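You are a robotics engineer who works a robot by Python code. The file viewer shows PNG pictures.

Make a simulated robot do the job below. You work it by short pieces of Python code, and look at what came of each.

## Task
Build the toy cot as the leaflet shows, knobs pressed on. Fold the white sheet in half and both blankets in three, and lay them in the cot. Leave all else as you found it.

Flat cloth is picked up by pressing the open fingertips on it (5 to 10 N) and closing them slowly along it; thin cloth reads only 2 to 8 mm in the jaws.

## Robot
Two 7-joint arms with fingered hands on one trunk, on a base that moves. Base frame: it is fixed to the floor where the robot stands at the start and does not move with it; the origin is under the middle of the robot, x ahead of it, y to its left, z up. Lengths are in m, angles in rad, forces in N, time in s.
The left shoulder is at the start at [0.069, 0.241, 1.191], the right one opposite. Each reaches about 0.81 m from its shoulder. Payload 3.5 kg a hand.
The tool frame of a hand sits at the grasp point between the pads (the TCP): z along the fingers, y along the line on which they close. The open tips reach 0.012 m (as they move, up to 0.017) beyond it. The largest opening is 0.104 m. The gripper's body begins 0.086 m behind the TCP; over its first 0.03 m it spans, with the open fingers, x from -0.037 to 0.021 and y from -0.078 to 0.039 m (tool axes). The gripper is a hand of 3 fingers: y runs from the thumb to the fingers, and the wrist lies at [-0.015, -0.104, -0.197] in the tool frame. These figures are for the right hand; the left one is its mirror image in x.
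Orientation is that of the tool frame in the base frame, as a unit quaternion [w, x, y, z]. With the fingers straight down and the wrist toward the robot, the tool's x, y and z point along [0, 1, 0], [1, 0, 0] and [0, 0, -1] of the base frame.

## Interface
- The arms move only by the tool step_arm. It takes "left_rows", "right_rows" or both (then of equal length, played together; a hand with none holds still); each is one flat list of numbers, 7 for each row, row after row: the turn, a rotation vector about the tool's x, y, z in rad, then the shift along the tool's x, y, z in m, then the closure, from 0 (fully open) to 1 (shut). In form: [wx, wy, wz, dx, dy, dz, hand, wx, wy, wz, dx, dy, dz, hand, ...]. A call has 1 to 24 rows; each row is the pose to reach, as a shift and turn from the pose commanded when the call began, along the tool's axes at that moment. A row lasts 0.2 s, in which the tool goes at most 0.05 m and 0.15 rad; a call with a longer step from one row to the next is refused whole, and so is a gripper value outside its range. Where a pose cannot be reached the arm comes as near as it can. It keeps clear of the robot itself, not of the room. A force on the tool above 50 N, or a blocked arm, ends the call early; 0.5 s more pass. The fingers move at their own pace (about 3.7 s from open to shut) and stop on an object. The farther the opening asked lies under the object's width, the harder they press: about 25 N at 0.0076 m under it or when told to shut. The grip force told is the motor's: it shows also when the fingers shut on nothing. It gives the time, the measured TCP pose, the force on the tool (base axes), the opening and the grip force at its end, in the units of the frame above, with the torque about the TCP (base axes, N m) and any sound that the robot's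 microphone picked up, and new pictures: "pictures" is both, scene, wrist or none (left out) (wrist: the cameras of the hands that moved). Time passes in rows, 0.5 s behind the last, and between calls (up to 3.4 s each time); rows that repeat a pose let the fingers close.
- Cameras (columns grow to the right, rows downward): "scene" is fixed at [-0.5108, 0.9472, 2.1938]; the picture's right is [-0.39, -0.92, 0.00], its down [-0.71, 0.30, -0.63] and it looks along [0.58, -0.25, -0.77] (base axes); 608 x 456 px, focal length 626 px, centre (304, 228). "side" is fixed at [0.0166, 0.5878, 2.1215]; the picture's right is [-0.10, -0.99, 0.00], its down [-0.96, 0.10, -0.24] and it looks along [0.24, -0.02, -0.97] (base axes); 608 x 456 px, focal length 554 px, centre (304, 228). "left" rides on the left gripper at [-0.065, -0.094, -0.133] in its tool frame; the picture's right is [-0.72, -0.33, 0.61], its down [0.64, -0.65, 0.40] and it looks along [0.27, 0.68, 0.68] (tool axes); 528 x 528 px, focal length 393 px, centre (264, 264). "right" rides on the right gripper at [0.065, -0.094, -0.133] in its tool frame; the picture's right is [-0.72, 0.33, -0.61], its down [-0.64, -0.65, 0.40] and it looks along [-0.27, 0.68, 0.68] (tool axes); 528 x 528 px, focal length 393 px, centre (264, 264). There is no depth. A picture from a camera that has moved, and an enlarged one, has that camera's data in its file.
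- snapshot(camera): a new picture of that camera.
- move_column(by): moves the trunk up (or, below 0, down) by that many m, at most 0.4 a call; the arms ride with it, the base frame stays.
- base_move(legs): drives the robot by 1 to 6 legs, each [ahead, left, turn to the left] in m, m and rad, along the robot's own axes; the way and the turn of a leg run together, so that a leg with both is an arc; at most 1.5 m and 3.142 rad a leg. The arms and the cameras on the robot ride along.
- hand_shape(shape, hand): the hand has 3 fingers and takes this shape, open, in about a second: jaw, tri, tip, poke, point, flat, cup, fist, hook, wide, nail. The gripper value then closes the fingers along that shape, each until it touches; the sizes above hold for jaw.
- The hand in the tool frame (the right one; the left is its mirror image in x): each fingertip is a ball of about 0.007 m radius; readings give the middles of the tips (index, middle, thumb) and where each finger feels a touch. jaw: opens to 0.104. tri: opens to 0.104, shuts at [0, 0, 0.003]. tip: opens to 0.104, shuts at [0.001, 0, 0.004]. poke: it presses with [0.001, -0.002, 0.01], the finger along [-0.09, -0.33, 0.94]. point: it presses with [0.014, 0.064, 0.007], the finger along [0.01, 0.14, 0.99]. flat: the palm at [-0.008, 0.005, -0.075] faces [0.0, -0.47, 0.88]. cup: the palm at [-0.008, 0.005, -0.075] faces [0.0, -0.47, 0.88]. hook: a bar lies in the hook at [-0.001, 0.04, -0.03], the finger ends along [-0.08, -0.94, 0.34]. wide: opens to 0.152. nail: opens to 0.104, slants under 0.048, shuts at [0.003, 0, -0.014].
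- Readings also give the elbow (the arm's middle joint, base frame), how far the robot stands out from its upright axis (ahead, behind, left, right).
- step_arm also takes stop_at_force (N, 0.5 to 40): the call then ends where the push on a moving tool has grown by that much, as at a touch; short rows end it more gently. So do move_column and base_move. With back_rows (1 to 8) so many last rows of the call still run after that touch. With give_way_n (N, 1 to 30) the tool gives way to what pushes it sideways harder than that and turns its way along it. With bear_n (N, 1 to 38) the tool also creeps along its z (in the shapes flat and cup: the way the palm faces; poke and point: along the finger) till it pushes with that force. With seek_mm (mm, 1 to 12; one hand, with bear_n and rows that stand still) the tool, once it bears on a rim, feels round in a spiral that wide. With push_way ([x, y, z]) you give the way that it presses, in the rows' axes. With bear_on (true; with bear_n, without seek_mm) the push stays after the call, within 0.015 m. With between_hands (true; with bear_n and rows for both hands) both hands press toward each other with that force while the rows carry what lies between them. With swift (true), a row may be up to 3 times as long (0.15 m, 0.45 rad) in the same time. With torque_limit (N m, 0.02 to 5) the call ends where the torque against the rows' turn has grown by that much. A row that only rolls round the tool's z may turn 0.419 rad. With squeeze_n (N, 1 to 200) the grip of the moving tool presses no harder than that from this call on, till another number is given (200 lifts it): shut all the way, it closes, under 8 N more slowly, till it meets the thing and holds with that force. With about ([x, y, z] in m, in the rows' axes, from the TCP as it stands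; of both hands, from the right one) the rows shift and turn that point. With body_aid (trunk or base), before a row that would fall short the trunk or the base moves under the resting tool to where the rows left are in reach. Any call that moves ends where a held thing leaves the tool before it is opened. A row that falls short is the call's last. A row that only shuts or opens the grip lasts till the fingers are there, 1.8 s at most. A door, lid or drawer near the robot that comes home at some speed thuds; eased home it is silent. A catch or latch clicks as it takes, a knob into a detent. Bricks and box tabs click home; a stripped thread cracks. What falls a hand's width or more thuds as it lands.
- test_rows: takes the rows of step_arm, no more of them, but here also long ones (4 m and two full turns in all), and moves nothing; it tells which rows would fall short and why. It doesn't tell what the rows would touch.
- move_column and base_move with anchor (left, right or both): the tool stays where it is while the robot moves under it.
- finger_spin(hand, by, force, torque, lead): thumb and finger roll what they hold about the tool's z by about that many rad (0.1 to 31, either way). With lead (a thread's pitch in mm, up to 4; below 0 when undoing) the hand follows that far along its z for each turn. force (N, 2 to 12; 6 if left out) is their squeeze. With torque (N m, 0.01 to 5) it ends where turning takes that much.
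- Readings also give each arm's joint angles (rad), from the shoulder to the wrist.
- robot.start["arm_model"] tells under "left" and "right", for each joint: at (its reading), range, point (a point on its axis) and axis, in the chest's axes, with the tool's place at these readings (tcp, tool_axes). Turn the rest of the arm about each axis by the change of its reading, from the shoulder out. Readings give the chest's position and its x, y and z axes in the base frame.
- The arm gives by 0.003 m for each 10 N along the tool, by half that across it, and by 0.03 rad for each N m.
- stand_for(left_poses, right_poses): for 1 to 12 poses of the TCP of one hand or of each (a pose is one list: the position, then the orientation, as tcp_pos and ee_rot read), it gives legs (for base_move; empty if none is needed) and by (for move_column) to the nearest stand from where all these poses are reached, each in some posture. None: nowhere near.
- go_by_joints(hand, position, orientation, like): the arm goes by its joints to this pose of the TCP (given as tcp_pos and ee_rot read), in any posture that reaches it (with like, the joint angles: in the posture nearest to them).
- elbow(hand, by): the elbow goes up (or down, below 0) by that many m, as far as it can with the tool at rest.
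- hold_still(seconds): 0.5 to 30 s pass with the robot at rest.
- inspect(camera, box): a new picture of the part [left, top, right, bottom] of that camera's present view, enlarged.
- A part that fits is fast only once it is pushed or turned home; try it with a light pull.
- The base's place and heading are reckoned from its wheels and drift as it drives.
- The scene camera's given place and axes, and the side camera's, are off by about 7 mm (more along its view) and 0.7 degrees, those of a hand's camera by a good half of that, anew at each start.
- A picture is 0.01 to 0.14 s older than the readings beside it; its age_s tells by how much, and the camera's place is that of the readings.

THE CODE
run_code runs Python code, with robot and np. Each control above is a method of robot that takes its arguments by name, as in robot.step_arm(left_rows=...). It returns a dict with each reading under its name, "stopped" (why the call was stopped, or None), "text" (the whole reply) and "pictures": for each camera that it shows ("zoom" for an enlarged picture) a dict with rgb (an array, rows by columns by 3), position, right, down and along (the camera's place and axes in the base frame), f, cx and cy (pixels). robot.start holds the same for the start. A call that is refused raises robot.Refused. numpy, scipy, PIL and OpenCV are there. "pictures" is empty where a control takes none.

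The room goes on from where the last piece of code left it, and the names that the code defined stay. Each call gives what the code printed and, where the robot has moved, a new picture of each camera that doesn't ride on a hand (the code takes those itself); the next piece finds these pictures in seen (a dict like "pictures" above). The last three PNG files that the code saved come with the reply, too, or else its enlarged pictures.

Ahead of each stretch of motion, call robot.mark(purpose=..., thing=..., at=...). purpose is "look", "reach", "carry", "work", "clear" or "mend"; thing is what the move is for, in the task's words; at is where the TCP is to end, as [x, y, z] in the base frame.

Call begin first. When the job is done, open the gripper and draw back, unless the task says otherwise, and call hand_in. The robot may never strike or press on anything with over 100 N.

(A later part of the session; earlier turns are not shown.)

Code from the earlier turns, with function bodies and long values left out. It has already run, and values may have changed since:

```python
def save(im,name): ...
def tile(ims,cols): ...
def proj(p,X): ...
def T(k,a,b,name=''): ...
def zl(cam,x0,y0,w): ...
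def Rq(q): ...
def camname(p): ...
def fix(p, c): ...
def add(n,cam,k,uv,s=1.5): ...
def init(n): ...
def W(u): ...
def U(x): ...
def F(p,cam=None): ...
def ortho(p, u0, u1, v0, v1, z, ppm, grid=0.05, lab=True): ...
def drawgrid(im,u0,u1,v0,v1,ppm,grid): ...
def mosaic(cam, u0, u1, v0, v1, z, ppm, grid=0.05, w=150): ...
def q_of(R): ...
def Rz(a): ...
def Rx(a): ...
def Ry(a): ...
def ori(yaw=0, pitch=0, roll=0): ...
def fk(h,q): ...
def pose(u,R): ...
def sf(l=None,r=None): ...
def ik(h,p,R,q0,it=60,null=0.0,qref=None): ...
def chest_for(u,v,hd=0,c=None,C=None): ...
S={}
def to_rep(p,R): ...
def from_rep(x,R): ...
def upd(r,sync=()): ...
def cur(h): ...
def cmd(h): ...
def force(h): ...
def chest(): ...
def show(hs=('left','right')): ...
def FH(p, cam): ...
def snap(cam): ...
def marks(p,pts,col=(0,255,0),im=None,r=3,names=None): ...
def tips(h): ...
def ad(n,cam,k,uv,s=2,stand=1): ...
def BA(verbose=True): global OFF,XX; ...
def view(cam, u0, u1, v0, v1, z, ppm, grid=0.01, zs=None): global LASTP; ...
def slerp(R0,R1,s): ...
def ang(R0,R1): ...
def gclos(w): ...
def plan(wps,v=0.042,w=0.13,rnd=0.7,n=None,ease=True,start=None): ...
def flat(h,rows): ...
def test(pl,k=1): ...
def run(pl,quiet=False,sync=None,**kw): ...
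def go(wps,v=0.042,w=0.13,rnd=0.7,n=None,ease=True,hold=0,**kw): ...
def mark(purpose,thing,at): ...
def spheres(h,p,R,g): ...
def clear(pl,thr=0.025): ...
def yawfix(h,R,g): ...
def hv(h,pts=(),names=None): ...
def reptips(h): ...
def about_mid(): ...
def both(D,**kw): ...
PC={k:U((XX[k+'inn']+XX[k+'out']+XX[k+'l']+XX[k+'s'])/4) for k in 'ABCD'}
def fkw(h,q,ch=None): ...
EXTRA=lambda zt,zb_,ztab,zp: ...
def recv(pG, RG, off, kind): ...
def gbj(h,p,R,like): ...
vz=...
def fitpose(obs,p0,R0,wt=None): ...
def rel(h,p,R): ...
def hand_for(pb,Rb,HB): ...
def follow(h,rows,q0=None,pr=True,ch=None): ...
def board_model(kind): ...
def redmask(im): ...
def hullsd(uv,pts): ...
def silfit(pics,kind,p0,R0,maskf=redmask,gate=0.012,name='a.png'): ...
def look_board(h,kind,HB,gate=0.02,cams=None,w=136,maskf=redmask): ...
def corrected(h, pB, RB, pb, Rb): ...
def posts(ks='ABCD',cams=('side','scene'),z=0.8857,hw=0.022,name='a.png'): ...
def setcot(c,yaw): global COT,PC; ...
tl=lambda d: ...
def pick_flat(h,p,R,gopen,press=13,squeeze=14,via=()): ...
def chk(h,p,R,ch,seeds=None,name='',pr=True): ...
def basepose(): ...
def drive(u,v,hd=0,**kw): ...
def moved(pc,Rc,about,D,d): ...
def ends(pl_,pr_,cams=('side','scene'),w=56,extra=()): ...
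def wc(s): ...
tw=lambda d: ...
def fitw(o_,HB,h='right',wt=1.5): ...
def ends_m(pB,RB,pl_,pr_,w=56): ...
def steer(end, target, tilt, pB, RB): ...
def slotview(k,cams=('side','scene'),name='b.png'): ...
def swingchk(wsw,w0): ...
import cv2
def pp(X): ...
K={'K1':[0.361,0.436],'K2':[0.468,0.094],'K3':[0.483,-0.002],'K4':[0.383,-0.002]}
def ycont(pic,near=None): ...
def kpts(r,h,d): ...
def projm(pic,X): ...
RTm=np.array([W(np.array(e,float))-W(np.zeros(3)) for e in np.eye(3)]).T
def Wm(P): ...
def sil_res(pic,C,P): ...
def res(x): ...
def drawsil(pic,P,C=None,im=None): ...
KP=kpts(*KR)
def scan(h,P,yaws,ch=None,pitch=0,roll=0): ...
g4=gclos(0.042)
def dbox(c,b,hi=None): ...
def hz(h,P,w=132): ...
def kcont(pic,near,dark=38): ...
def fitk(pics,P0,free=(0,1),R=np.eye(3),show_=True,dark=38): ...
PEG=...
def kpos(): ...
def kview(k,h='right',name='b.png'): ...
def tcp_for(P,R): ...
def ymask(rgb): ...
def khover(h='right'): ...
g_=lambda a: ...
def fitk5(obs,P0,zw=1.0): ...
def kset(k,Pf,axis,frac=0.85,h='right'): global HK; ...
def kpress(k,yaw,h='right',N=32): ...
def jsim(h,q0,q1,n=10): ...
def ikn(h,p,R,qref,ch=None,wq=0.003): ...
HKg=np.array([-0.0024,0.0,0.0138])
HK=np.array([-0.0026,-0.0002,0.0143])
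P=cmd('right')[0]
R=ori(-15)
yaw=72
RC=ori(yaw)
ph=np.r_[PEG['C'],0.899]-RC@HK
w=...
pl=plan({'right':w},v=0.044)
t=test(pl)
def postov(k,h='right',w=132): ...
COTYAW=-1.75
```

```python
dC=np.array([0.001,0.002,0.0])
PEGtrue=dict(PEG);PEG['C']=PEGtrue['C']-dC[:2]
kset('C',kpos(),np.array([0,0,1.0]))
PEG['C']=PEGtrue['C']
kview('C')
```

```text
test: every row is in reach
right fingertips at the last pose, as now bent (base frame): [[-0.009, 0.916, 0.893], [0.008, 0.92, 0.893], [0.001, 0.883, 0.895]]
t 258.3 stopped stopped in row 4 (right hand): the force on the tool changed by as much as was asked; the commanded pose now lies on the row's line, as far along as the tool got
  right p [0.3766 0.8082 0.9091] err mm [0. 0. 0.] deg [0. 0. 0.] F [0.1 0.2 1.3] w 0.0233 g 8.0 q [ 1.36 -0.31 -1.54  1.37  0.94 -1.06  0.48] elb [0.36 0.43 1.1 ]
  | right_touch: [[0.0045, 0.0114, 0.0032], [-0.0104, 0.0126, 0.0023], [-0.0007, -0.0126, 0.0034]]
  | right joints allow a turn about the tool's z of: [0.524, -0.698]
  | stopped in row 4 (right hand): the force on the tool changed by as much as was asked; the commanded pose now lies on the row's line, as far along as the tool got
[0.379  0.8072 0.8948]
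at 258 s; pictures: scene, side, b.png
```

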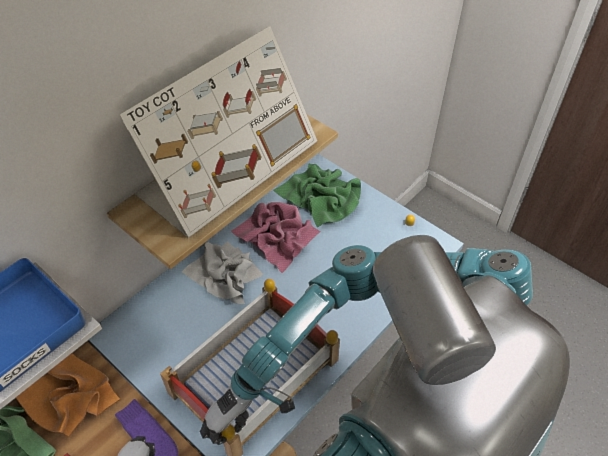

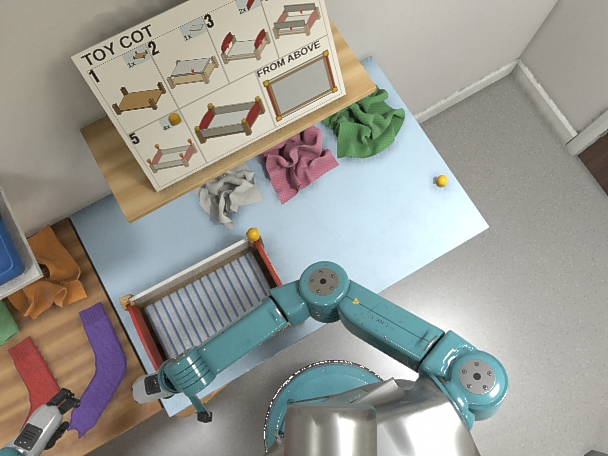

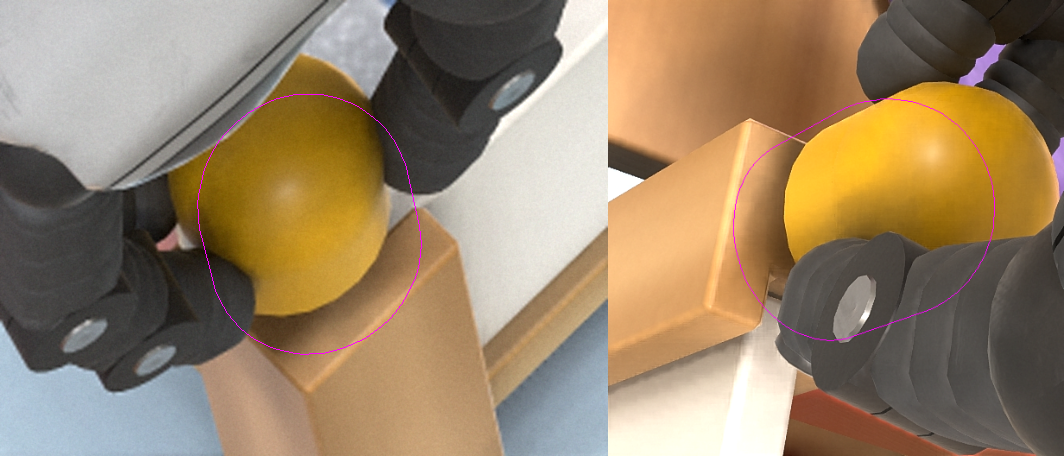

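```python
p,R=cmd('right')[:2]
d=np.r_[PEG['C']-dC[:2]-kpos()[:2],0.0008];print(d)
rows=[(p+d,R,1.0),(p+d,R,1.0)]+[(p+d-[0,0,0.0022*i],R,1.0) for i in range(1,7)]
run({'right':rows},stop_at_force=5)
print(kpos())
kview('C')
```

```text
[-0.0015 -0.002   0.0008]
t 259.9 stopped stopped in row 6 (right hand): the force on the tool changed by as much as was asked; the commanded pose now lies on the row's line, as far along as the tool got
  right p [0.3763 0.8063 0.908 ] err mm [0. 0. 0.] deg [0. 0. 0.] F [ 0.1  0.2 -0.3] w 0.0197 g 8.2 q [ 1.35 -0.3  -1.54  1.38  0.93 -1.06  0.48] elb [0.36 0.42 1.09]
  | right_touch: [[0.0043, 0.0088, 0.0033], [-0.0107, 0.0127, 0.0026], [-0.0009, -0.0113, 0.0024]]
  | right joints allow a turn about the tool's z of: [0.524, -0.698]
  | stopped in row 6 (right hand): the force on the tool changed by as much as was asked; the commanded pose now lies on the row's line, as far along as the tool got
[0.3786 0.8052 0.8937]
at 260 s; pictures: scene, side, b.png
```

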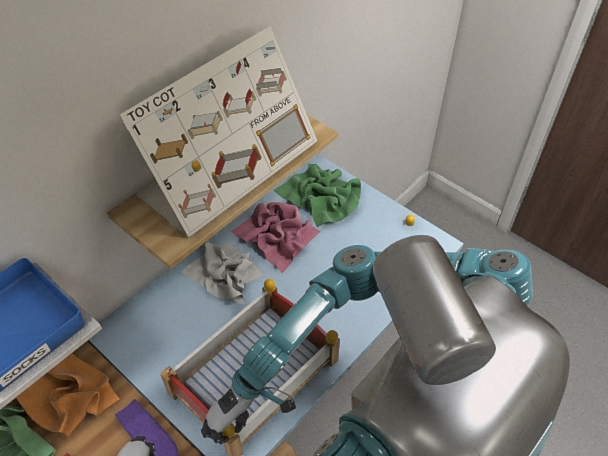

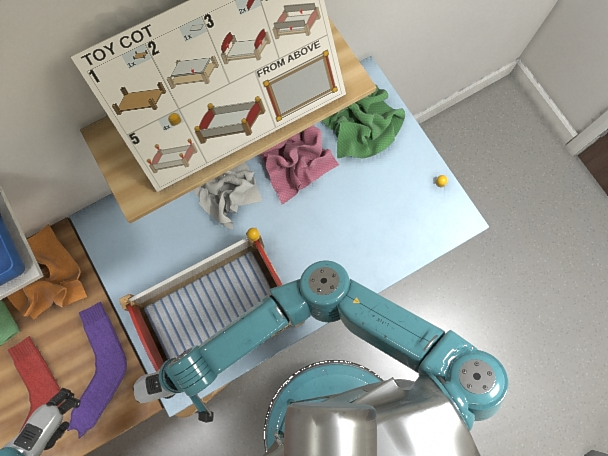

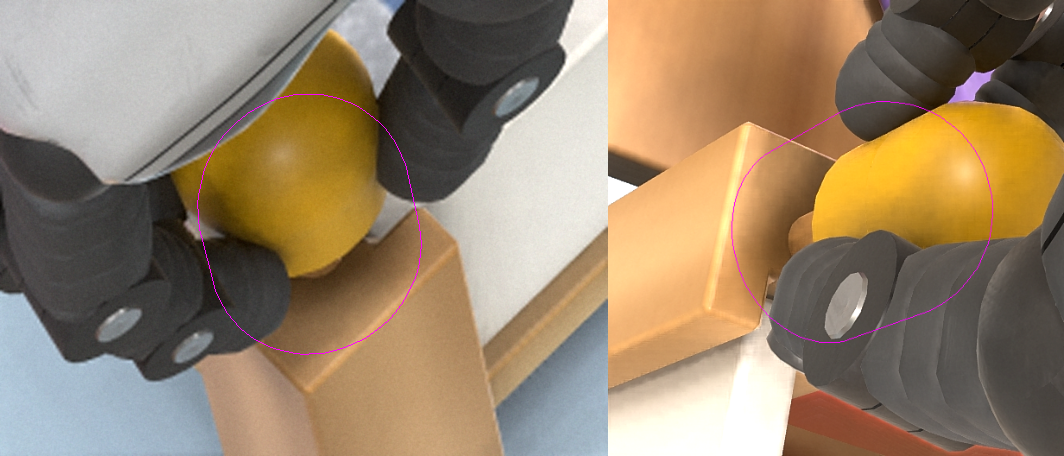

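```python
Pk=kpos()+[0.004,-0.001,0.002]
sc=vz('scene',Pk+[0,0,0.008],20);hc=hz('right',Pk+[0,0,0.010],110)
save(g_(sc['rgb']),'a.png');save(g_(hc['rgb']),'b.png')
print(tips('right'))
```

```text
[[0.3737 0.8202 0.9045]
 [0.3936 0.8203 0.9036]
 [0.3697 0.7904 0.906 ]]
at 260 s; pictures: a.png, b.png
```

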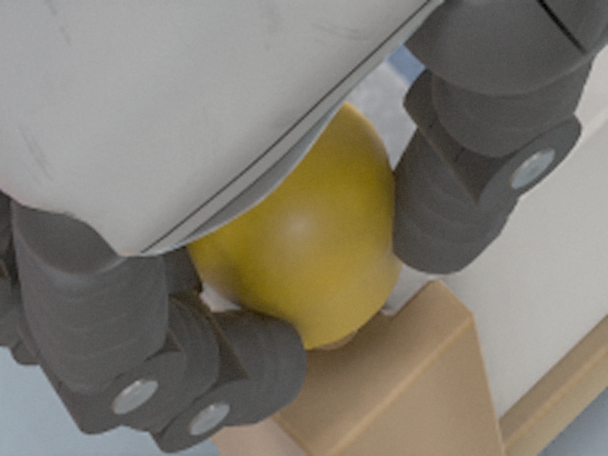

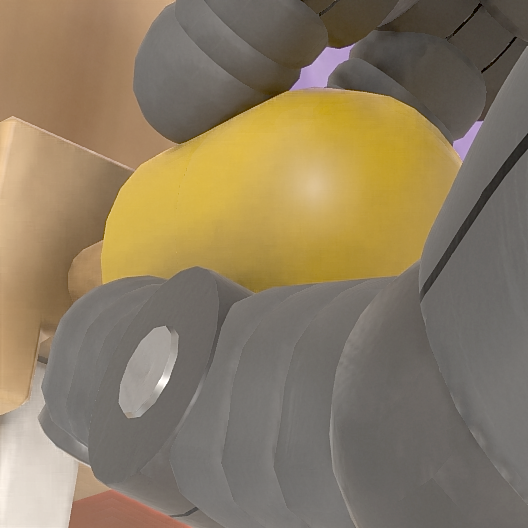

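```python
Cs=[(347,101),(366,120),(383,143),(392,168),(402,265),(397,285),(384,308),(362,329),(338,342),(308,349),(188,247),(195,268),(204,285)]
Ch=[(102,280),(103,240),(108,215),(122,185),(140,165),(175,146),(230,119),(275,97),(310,88),(350,89),(390,97),(420,112),(445,137),(461,160)]
hc2=dict(hc);hc2['position']=np.array(hc['position'])+RTm@dC
Pf,Rk=fitk5([(sc,Cs),(hc2,Ch)],kpos()+[0.004,0,0.002],zw=0.2)
save(np.hstack([drawsil(sc,KP@Rk.T+Pf,Cs,g_(sc['rgb'])),cv2.resize(drawsil(hc2,KP@Rk.T+Pf,Ch,g_(hc['rgb'])),(456,456))]),'b.png')
p,R=cur('right')[:2];print(R.T@(Pf-dC-p),R.T@Rk[:,2])
posts('BD')
```

```text
base [0.3834 0.8058 0.8999] axis [ 0.026 -0.001  1.   ] res [ 0.4  0.   0.  -0.1 -0.4 -0.2 -0.  -0.  -0.1 -0.3  0.1  0.1 -0.4  0.1  0.1  0.2  0.2  0.2  0.   0.   0.1  0.  -0.1  0.1  0.2 -0.  -0.2  0.1]
[-0.0066 -0.0004  0.0082] [-0.0203  0.0038 -0.9998]
at 260 s; pictures: b.png, a.png
```

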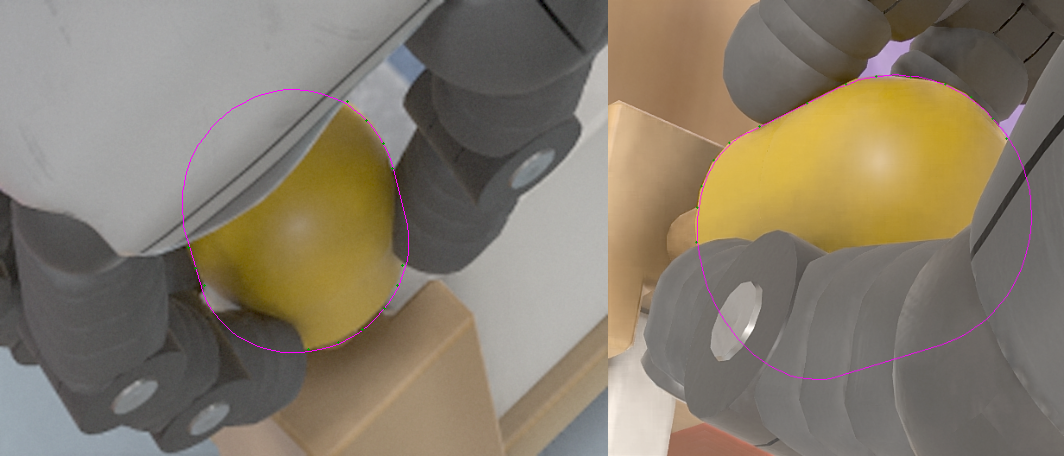

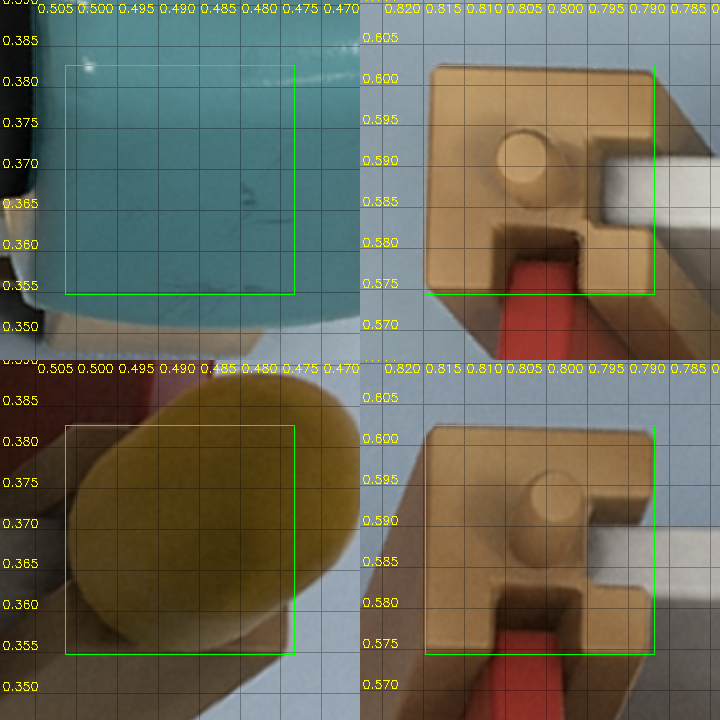

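```python
p,R=cur('right')[:2];HK=R.T@(Pf-p)   # includes the hand's offset here
p,R=cmd('right')[:2]
mark('mend','yellow knob',p+[-0.005,0.0013,-0.012])
d=np.r_[PEG['C']-Pf[:2],-0.0015]
go({'right':[(p+d,R,1.0)]},n=3)
print(kpos(),tips('right'))
sc=vz('scene',kpos()+[0,0,0.004],20)
im=drawsil(sc,KP+np.r_[PEG['C'],kpos()[2]],None,g_(sc['rgb']))
hc=hz('right',kpos()+[0,0,0.008],110);hc2=dict(hc);hc2['position']=np.array(hc['position'])+RTm@dC
im2=drawsil(hc2,KP+np.r_[PEG['C'],kpos()[2]],None,g_(hc['rgb']))
save(im,'a.png');save(im2,'b.png')
```

```text
t 260.9 stopped None
  right p [0.3712 0.8079 0.907 ] err mm [-0.1  0.3  0.5] deg [0. 0. 0.] F [ 0.1  0.  -0.2] w 0.0197 g 7.5 q [ 1.35 -0.31 -1.54  1.39  0.92 -1.06  0.5 ] elb [0.36 0.42 1.09]
  | right_touch: [[0.0044, 0.0088, 0.0034], [-0.0112, 0.0127, 0.0033], [-0.0008, -0.0115, 0.0023]]
  | right joints allow a turn about the tool's z of: [0.524, -0.698]
[0.3783 0.8074 0.8989] [[0.3686 0.8218 0.9035]
 [0.3886 0.822  0.9026]
 [0.3646 0.7921 0.905 ]]
at 261 s; pictures: scene, side, a.png, b.png
```

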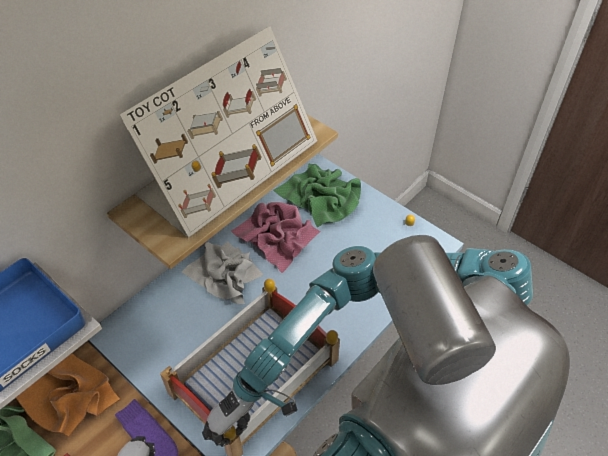

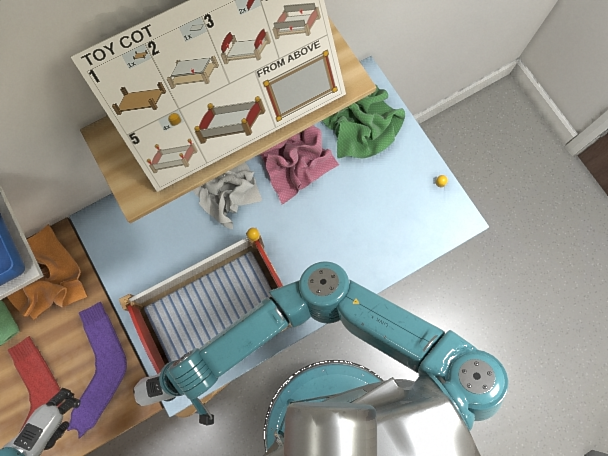

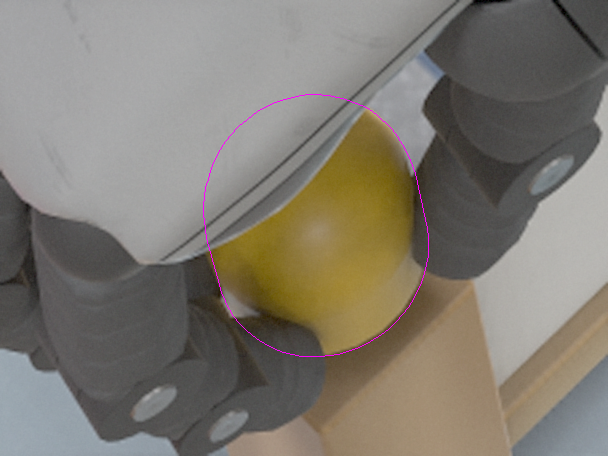

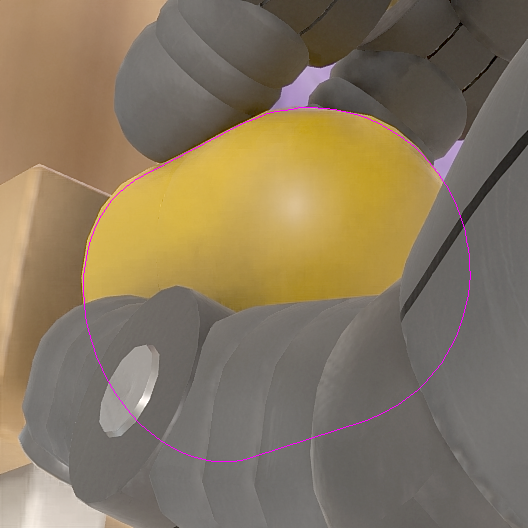

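```python
p,R=cmd('right')[:2]
d=np.array([-0.0003,-0.0003,0])
rows=[(p+d-[0,0,0.0012*i],R,1.0) for i in range(1,11)]
run({'right':rows},stop_at_force=3)
print(kpos(),tips('right'))
kview('C')
```

```text
t 263.8 stopped stopped in row 10 (right hand): the force on the tool changed by as much as was asked; the commanded pose now lies on the row's line, as far along as the tool got
  right p [0.3705 0.8078 0.8965] err mm [0. 0. 0.] deg [0. 0. 0.] F [-0.3  0.8  1. ] w 0.0194 g 7.9 q [ 1.33 -0.31 -1.56  1.38  0.9  -1.05  0.5 ] elb [0.36 0.42 1.09]
  | right_touch: [[0.0028, 0.01, 0.0036], [-0.01, 0.0128, 0.0032], [-0.0003, -0.0121, 0.0016]]
  | right joints allow a turn about the tool's z of: [0.524, -0.698]
  | stopped in row 10 (right hand): the force on the tool changed by as much as was asked; the commanded pose now lies on the row's line, as far along as the tool got
[0.3776 0.8073 0.8884] [[0.3681 0.8224 0.8935]
 [0.3863 0.8213 0.8926]
 [0.3647 0.7925 0.8936]]
at 264 s; pictures: scene, side, b.png
```

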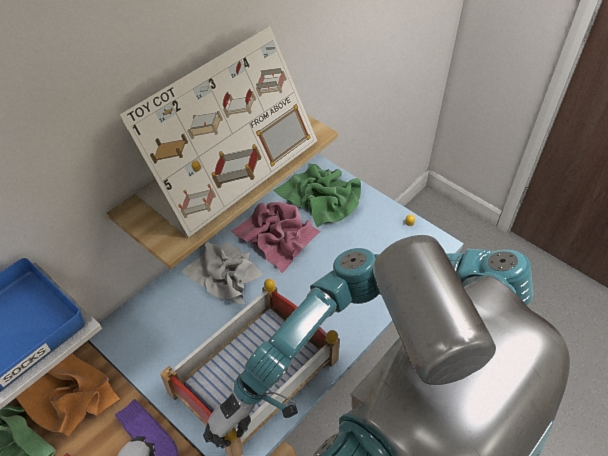

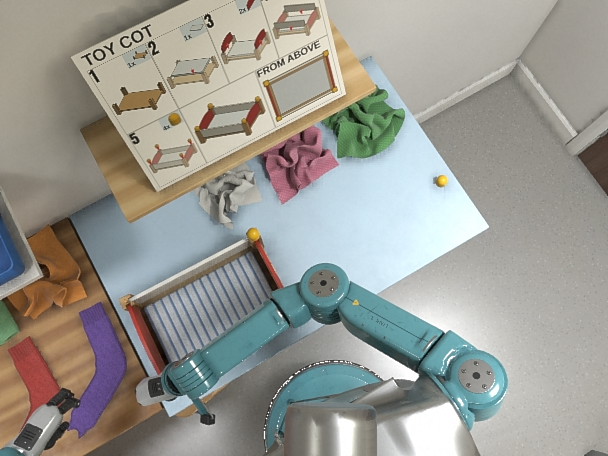

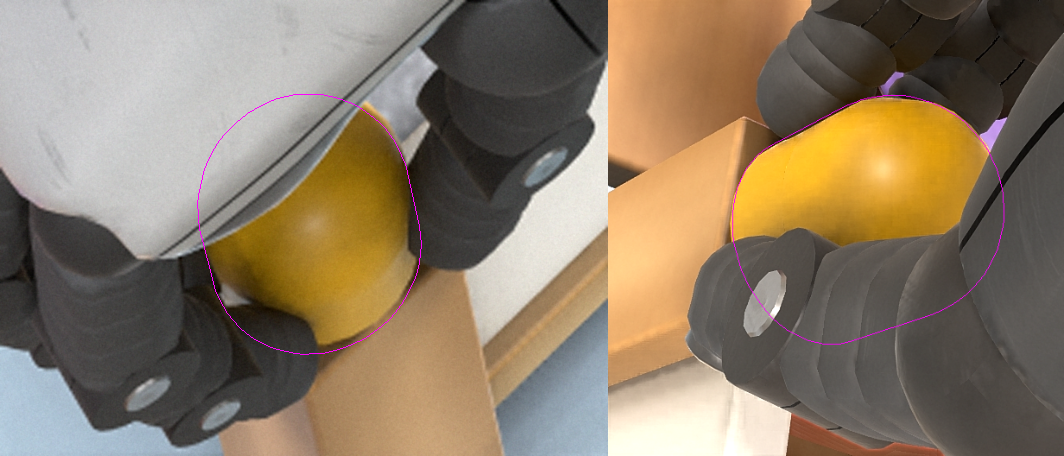

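```python
mark('work','yellow knob',np.r_[PEG['C'],0.923])
PEG['C']=PEGtrue['C']-dC[:2]
kpress('C',72)
PEG['C']=PEGtrue['C']
kview('C')
```

```text
t 268.4 stopped None
  right p [0.3752 0.8059 0.9217] err mm [0. 0. 0.] deg [0. 0. 0.] F [ 2.9 -0.4 31.2] w 0.0 g 4.9 q [ 1.36 -0.3  -1.51  1.42  0.92 -1.08  0.48] elb [0.36 0.42 1.1 ]
  | left_mean force: [-0.36, -0.1, -0.37]
  | right_mean force: [2.27, 1.31, 24.0]
  | right_touch: [[0.0017, 0.0097, 0.0128], [-0.0053, -0.0008, 0.0077], [-0.0035, -0.0082, 0.0105]]
  | right joints allow a turn about the tool's z of: [0.524, -0.698]
  | heard: snap
[[0.3725 0.8155 0.9176]
 [0.3865 0.8052 0.9206]
 [0.3739 0.8006 0.9186]]
at 268 s; pictures: scene, side, b.png
```

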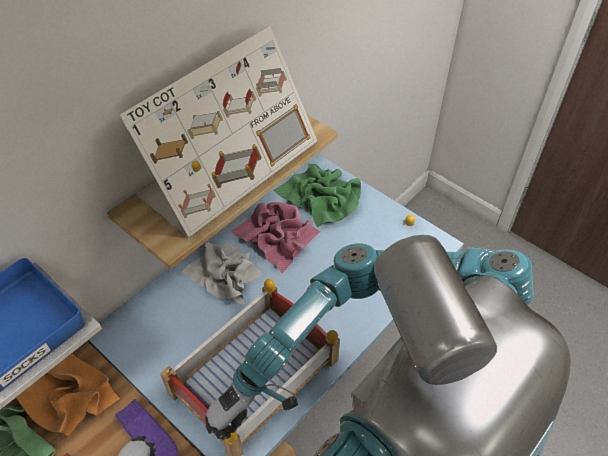

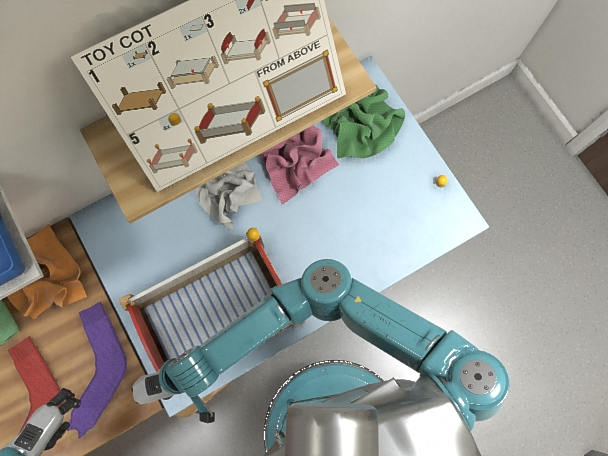

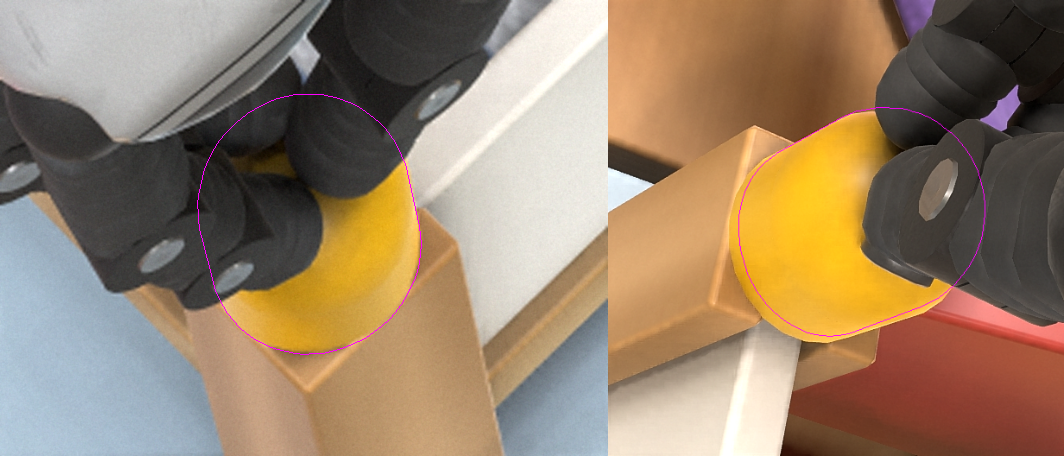

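```python
HK=np.array([-0.0026,-0.0002,0.0143])
p,R0=cmd('right')[:2]
R=ori(-5)
hov=np.r_[K['K3'],0.781]-R@HKg+[0,0,0.06]
pl=plan({'right':[(p+[0,0,0.02],R0,1.0),(p+[0.002,-0.004,0.045],R0,1.0),(np.array([0.47,0.50,0.975]),ori(40),g4),(np.array([0.51,0.12,0.92]),ori(5),g4),(hov,R,g4)]},v=0.046,w=0.14)
print(len(pl['right']));t=test(pl);follow('right',pl['right'])
qL=np.array(S['left_joint angles'])
pL=np.array([0.43,0.92,0.98]);RL=ori(-10,5)
q1,e=ikn('left',pL,RL,np.array([0.2,0.6,-0.1,2.0,0.5,-1.4,0.2]));print(q1,e)
jsim('left',qL,q1)
```

```text
21
test: every row is in reach
right fingertips at the last pose, as now bent (base frame): [[0.439, 0.214, 0.844], [0.439, 0.197, 0.848], [0.427, 0.204, 0.845]]
right q..,err,elbow
[[ 1.39 -0.29 -1.5   1.44  0.94 -1.1   0.5   0.    0.37  0.42  1.11]
 [ 1.49  0.29 -1.44  2.01  0.94 -1.26  0.82  0.    0.39  0.25  1.13]
 [ 1.42  0.96 -1.38  2.25  0.97 -1.17  0.82  0.    0.29  0.07  1.14]
 [ 1.25  1.45 -1.31  2.04  1.09 -0.85  0.58  0.    0.16  0.01  1.17]
 [ 1.03  1.55 -1.35  1.61  1.33 -0.48  0.31  0.    0.13  0.    1.18]]
[ 0.1107  0.7211  0.4864  2.3484  0.9667 -1.661   0.0952] 6.527573828287319e-05
0.0 [0.42  0.978 0.972] z [ 0.11 -0.13 -0.98] elb [0.09 1.08 1.26] wr [0.34 1.09 1.15]
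0.1 [0.416 0.926 0.965] z [ 0.03 -0.18 -0.98] elb [0.1  1.08 1.23] wr [0.37 1.06 1.14]
0.2 [0.409 0.887 0.961] z [-0.03 -0.18 -0.98] elb [0.12 1.09 1.2 ] wr [0.38 1.02 1.14]
0.3 [0.405 0.861 0.96 ] z [-0.06 -0.16 -0.99] elb [0.13 1.08 1.17] wr [0.39 0.99 1.14]
0.4 [0.405 0.844 0.96 ] z [-0.06 -0.12 -0.99] elb [0.14 1.08 1.14] wr [0.39 0.97 1.14]
0.5 [0.409 0.837 0.962] z [-0.04 -0.08 -1.  ] elb [0.14 1.07 1.11] wr [0.39 0.95 1.15]
0.6 [0.417 0.837 0.965] z [-0.   -0.04 -1.  ] elb [0.14 1.06 1.08] wr [0.38 0.94 1.16]
0.7 [0.427 0.846 0.97 ] z [ 0.03 -0.01 -1.  ] elb [0.14 1.05 1.05] wr [0.37 0.94 1.16]
0.8 [0.434 0.863 0.975] z [ 0.06  0.   -1.  ] elb [0.13 1.03 1.02] wr [0.35 0.94 1.17]
0.9 [0.436 0.888 0.979] z [ 0.07  0.   -1.  ] elb [0.13 1.01 1.  ] wr [0.34 0.95 1.17]
1.0 [0.43 0.92 0.98] z [ 0.09 -0.01 -1.  ] elb [0.11 0.99 0.97] wr [0.31 0.96 1.17]
at 268 s; pictures: scene, side
```

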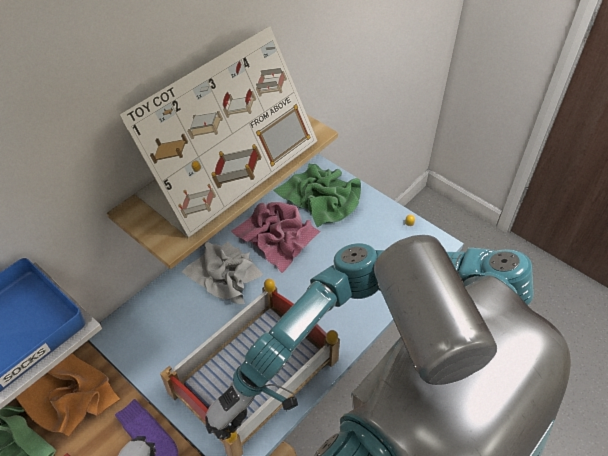

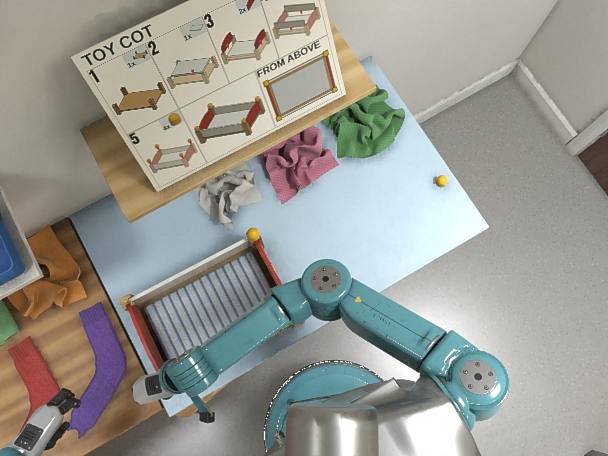

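```python
mark('reach','yellow knob',hov-[0,0,0.06])
run(pl)
upd(S,('right',))
pic=hz('right',K['K3']+[0.795])
P,ims=fitk([pic],K['K3']+[0.781])
save(ims[0],'b.png')
posts('BCD')
```

```text
t 273.1 stopped None
  right p [ 0.4836 -0.0064  0.8477] err mm [0. 0. 0.] deg [0. 0. 0.] F [-0.4  0.3 -0.1] w 0.0391 g 0.0 q [ 1.03  1.55 -1.37  1.6   1.33 -0.47  0.3 ] elb [0.13 0.   1.17]
  | right joints allow a turn about the tool's z of: [0.0, 0.0]
knob [ 0.4855 -0.0057  0.781 ] med res 0.12 n 232
at 273 s; pictures: scene, side, b.png, a.png
```

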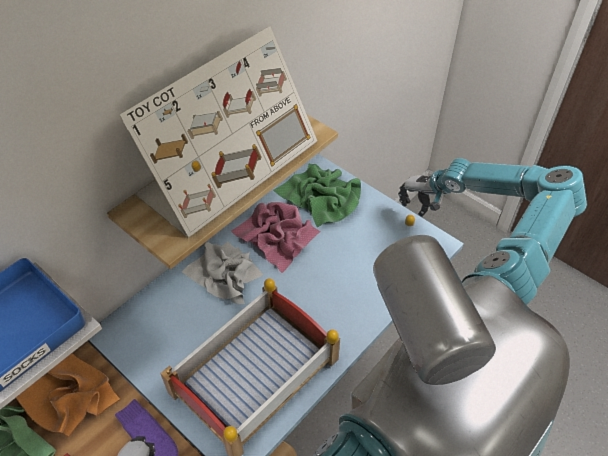

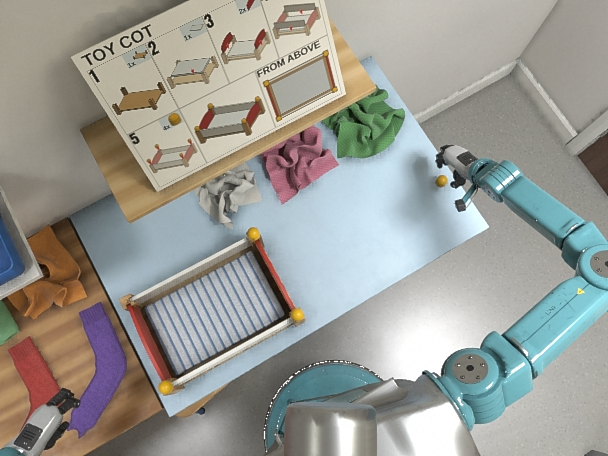

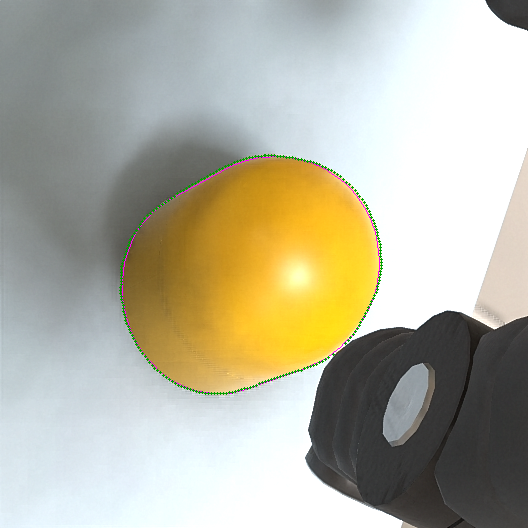

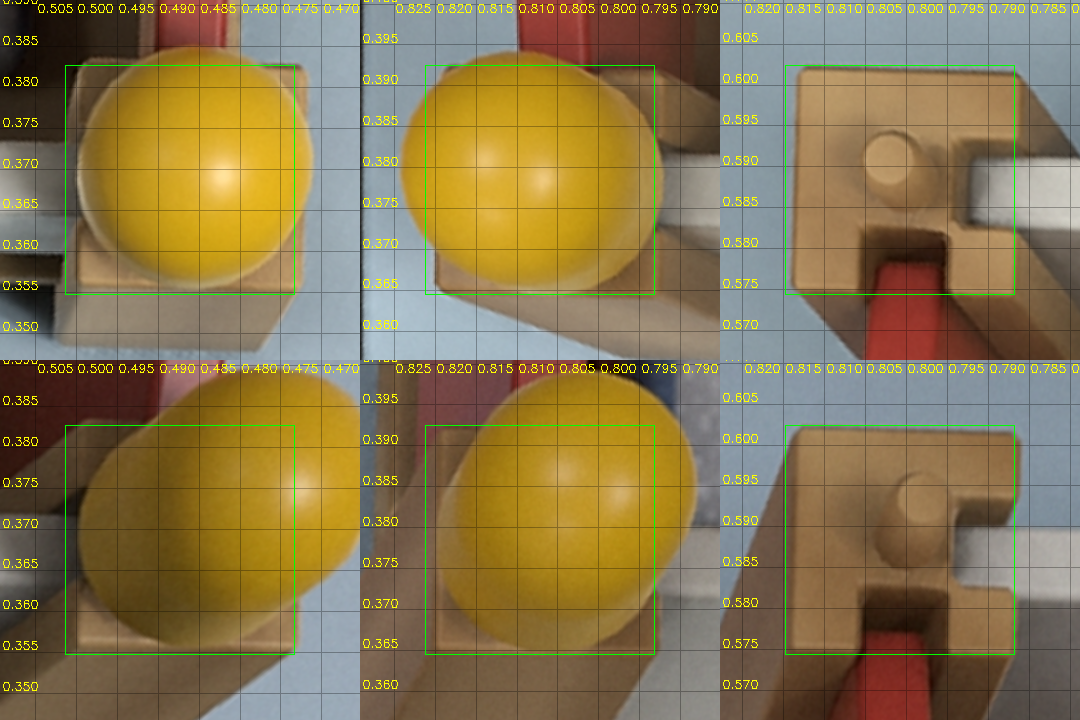

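```python
setcot([0.4786,0.6429],-1.62);COTYAW=-1.62
for k in 'ABCD': PEG[k]=PC[k][:2].copy()
print(PEG)
K['K3']=[0.4854,-0.0056]
R=ori(-5);P=np.r_[K['K3'],0.781]-R@HKg
pl=plan({'right':[(P+[0,0,0.02],R,g4),(P,R,gclos(0.036))]},n=3)
t=test(pl)
if t.startswith('every'):
    run(pl)
    go({'right':[(P,R,1.0)]},n=1,squeeze_n=10)
    print(tips('right'))
    HK=HKg.copy()
    khover()
    pl=plan({'right':[(P+[0.005,0.01,0.04],R,1.0),(np.array([0.51,0.2,0.90]),ori(10),1.0),(np.array([0.50,0.45,0.955]),ori(30),1.0),(np.array([0.52,0.62,0.95]),ori(40),1.0)]},v=0.045)
    t=test(pl);follow('right',pl['right'])
```

```text
{'A': array([0.579, 0.48 ]), 'B': array([0.3691, 0.4859]), 'C': array([0.3782, 0.8058]), 'D': array([0.5881, 0.7999])}
test: every row is in reach
right fingertips at the last pose, as now bent (base frame): [[0.458, 0.224, 0.791], [0.464, 0.208, 0.792], [0.406, 0.2, 0.791]]
t 274.3 stopped None
  right p [ 0.4851 -0.0031  0.7955] err mm [-0.5  0.1  0.7] deg [-0.2 -0.1 -0.3] F [-0.4 -0.1  0.4] w 0.0355 g 0.1 q [ 0.95  1.45 -1.41  1.5   1.25 -0.34  0.38] elb [0.15 0.01 1.15]
  | right joints allow a turn about the tool's z of: [0.0, 0.0]
t 275.6 stopped None
  right p [ 0.4851 -0.0032  0.7954] err mm [-0.6  0.   0.6] deg [-0.3 -0.  -0.3] F [-0.4 -0.   0.7] w 0.0222 g 6.6 q [ 0.95  1.45 -1.41  1.5   1.24 -0.34  0.38] elb [0.15 0.01 1.15]
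  | left_mean force: [-0.54, -0.21, -1.12]
  | right_mean force: [-0.29, -0.28, 0.83]
  | right_touch: [[0.0044, 0.0123, 0.0042], [-0.0102, 0.0136, 0.004], [-0.0011, -0.0135, 0.0042]]
  | right joints allow a turn about the tool's z of: [0.0, 0.0]
[[ 0.5019  0.0013  0.7918]
 [ 0.5018 -0.0153  0.7916]
 [ 0.4663 -0.0012  0.7924]]
kpos [ 0.4848 -0.0056  0.7817]
test: every row is in reach
right fingertips at the last pose, as now bent (base frame): [[0.212, 0.81, 0.945], [0.228, 0.804, 0.945], [0.202, 0.776, 0.946]]
right q..,err,elbow
[[ 0.94  1.47 -1.37  1.53  1.25 -0.38  0.37  0.    0.15  0.01  1.15]
 [ 1.02  1.45 -1.21  1.95  0.99 -0.73  0.64  0.    0.16  0.01  1.16]
 [ 1.13  1.12 -1.15  2.17  0.89 -1.11  0.76  0.    0.24  0.04  1.12]
 [ 1.31  0.63 -1.26  2.08  0.85 -1.33  0.83  0.    0.34  0.15  1.1 ]
 [ 1.42  0.21 -1.38  1.7   0.85 -1.26  0.79  0.    0.39  0.27  1.11]]
at 276 s; pictures: scene, side, b.png
```

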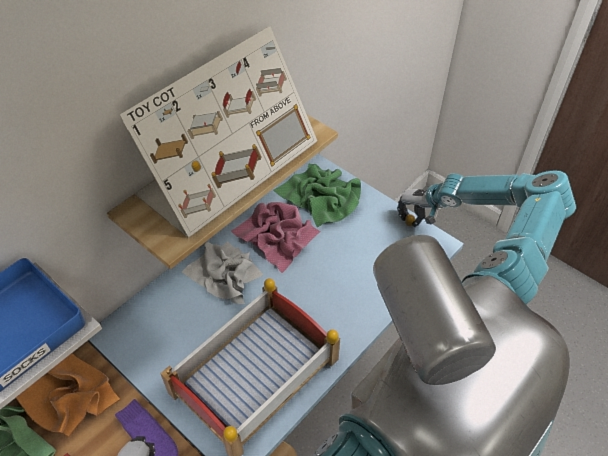

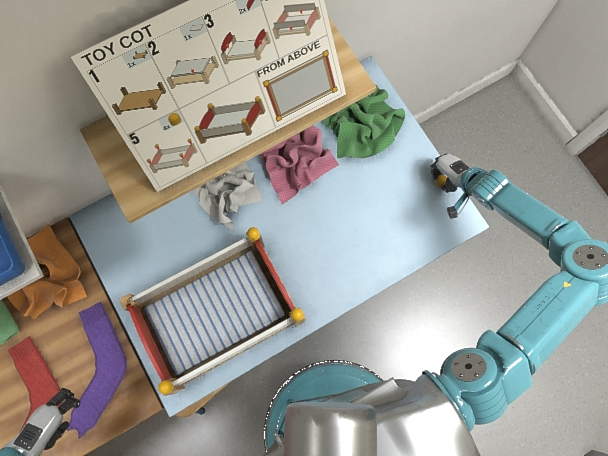

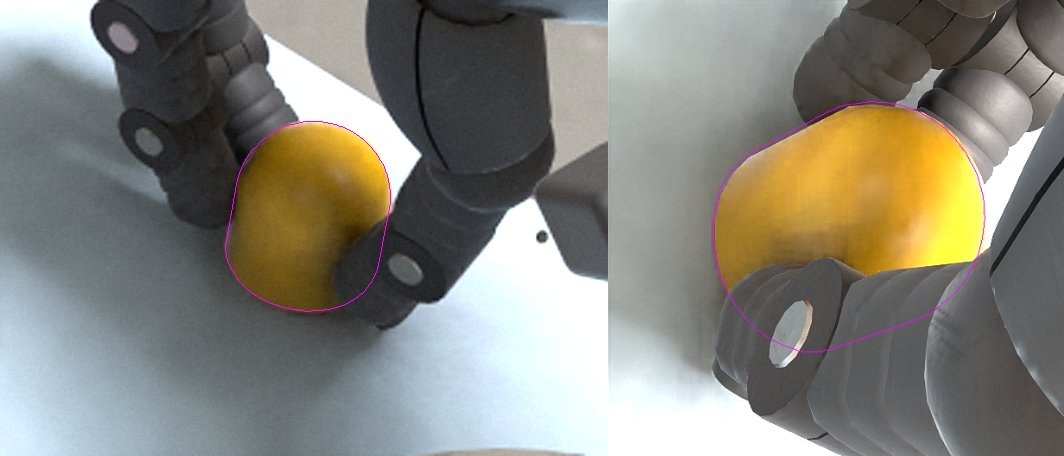

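```python
HK=np.array([-0.0026,-0.0002,0.0143])
RD=ori(40)
pl=plan({'right':[(P+[0.005,0.01,0.04],R,1.0),(np.array([0.51,0.2,0.90]),ori(10),1.0),(np.array([0.50,0.45,0.958]),ori(30),1.0),(np.array([0.52,0.58,0.955]),ori(38),1.0),(np.array([0.58,0.685,0.945]),RD,1.0)]},v=0.045)
t=test(pl)
qL=np.array(S['left_joint angles'])
q1,e=ikn('left',pL,RL,np.array([0.2,0.6,-0.1,2.0,0.5,-1.4,0.2]));print(q1,e)
if t.startswith('every') and q1[1]<1.0:
    mark('carry','yellow knob',np.r_[PEG['D'],0.90])
    run(pl)
    gbj('left',pL,RL,list(q1))
    print(basepose())
    drive(0.027,0.654,0.4)
    print(basepose())
    show()
```

```text
test: every row is in reach
right fingertips at the last pose, as now bent (base frame): [[0.24, 0.894, 0.94], [0.256, 0.888, 0.94], [0.23, 0.86, 0.941]]
[ 0.1107  0.7208  0.488   2.354   0.967  -1.6644  0.0981] 6.537027026322747e-05
t 280.8 stopped None
  right p [0.5839 0.6844 0.9439] err mm [ 3.9 -0.6 -1.1] deg [-0.1  0.2 -0.3] F [-0.9 -0.  -0.1] w 0.0211 g 6.9 q [ 1.53 -0.06 -1.48  1.17  1.01 -1.05  0.63] elb [0.39 0.35 1.14]
  | right_touch: [[0.0025, 0.0118, 0.0041], [-0.009, 0.0117, 0.0038], [-0.0016, -0.0136, 0.0043]]
  | right joints allow a turn about the tool's z of: [0.873, -0.873]
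t 283.4 stopped None
  left p [0.4297 0.9202 0.9802] err mm [0. 0. 0.] deg [0. 0. 0.] F [-0.3 -0.1 -1.4] w 0.0295 g 0.0 q [-0.09  0.97  0.49  2.36  1.06 -1.42  0.26] elb [0.08 1.04 1.03]
  | right_touch: [[0.0023, 0.0118, 0.0055], [-0.0092, 0.012, 0.0056], [-0.001, -0.0142, 0.0047]]
(array([0.0271, 0.5441]), np.float64(0.3944981907659915))
t 285.1 stopped None
  left p [0.4293 1.0318 0.9805] err mm [0. 0. 0.] deg [0. 0. 0.] F [-0.1  0.5 -0.4] w 0.0295 g 0.1 q [-0.08  0.97  0.49  2.36  1.06 -1.42  0.26] elb [0.09 1.15 1.03]
  right p [0.5829 0.7965 0.944 ] err mm [0. 0. 0.] deg [0. 0. 0.] F [-0.1  0.  -0.4] w 0.0202 g 6.8 q [ 1.53 -0.06 -1.48  1.17  1.01 -1.05  0.63] elb [0.39 0.47 1.14]
  | right_touch: [[0.0034, 0.0117, 0.0049], [-0.0075, 0.0128, 0.0047], [-0.0021, -0.0139, 0.0042]]
(array([0.0264, 0.6603]), np.float64(0.22261085222674556))
(array([0.0264, 0.6603]), np.float64(0.22261085222674556))
t 285.1 stopped None
  left p [0.4293 1.0318 0.9805] err mm [0. 0. 0.] deg [0. 0. 0.] F [-0.1  0.5 -0.4] w 0.0295 g 0.1 q [-0.08  0.97  0.49  2.36  1.06 -1.42  0.26] elb [0.09 1.15 1.03]
  right p [0.5829 0.7965 0.944 ] err mm [0. 0. 0.] deg [0. 0. 0.] F [-0.1  0.  -0.4] w 0.0202 g 6.8 q [ 1.53 -0.06 -1.48  1.17  1.01 -1.05  0.63] elb [0.39 0.47 1.14]
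  | right_touch: [[0.0034, 0.0117, 0.0049], [-0.0075, 0.0128, 0.0047], [-0.0021, -0.0139, 0.0042]]
at 285 s; pictures: scene, side
```

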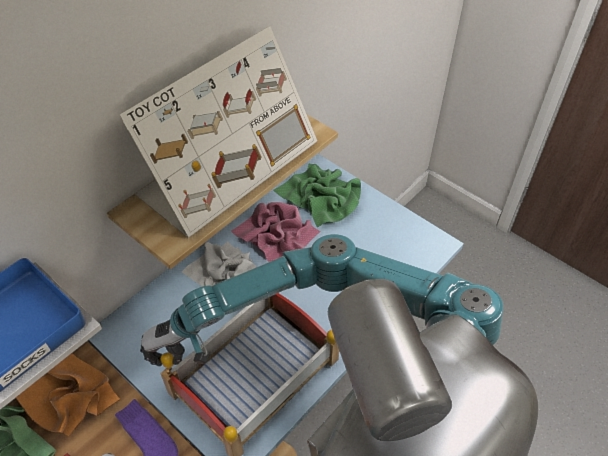

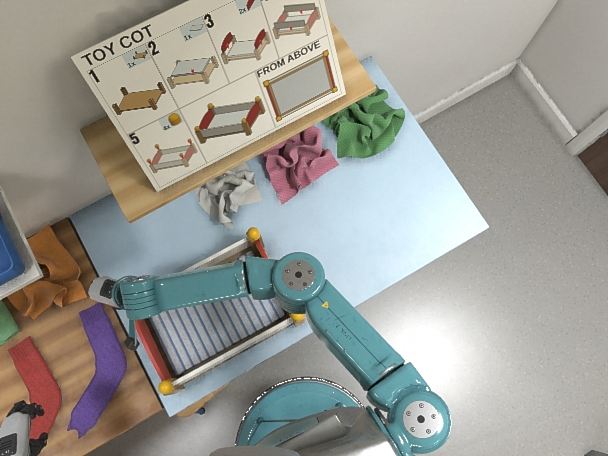

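```python
pd_=PEG['D']
a=view('right',pd_[0]-0.025,pd_[0]+0.025,pd_[1]-0.025,pd_[1]+0.025,0.8857,10000,0.005)
b=view('scene',pd_[0]-0.025,pd_[0]+0.025,pd_[1]-0.025,pd_[1]+0.025,0.8857,10000,0.005)
save(tile([a,b],2),'c.png')
Pk=kpos();print(Pk,tips('right'))
sc=vz('scene',Pk+[0,0,0.010],20);hc=hz('right',Pk+[0,0,0.010],110)
save(drawsil(sc,KP+Pk,None,g_(sc['rgb'])),'a.png');save(drawsil(hc,KP+Pk,None,g_(hc['rgb'])),'b.png')
```

```text
[0.5844 0.7944 0.9297] [[0.5916 0.8112 0.94  ]
 [0.604  0.7998 0.9399]
 [0.5683 0.7845 0.9411]]
at 285 s; pictures: c.png, a.png, b.png
```

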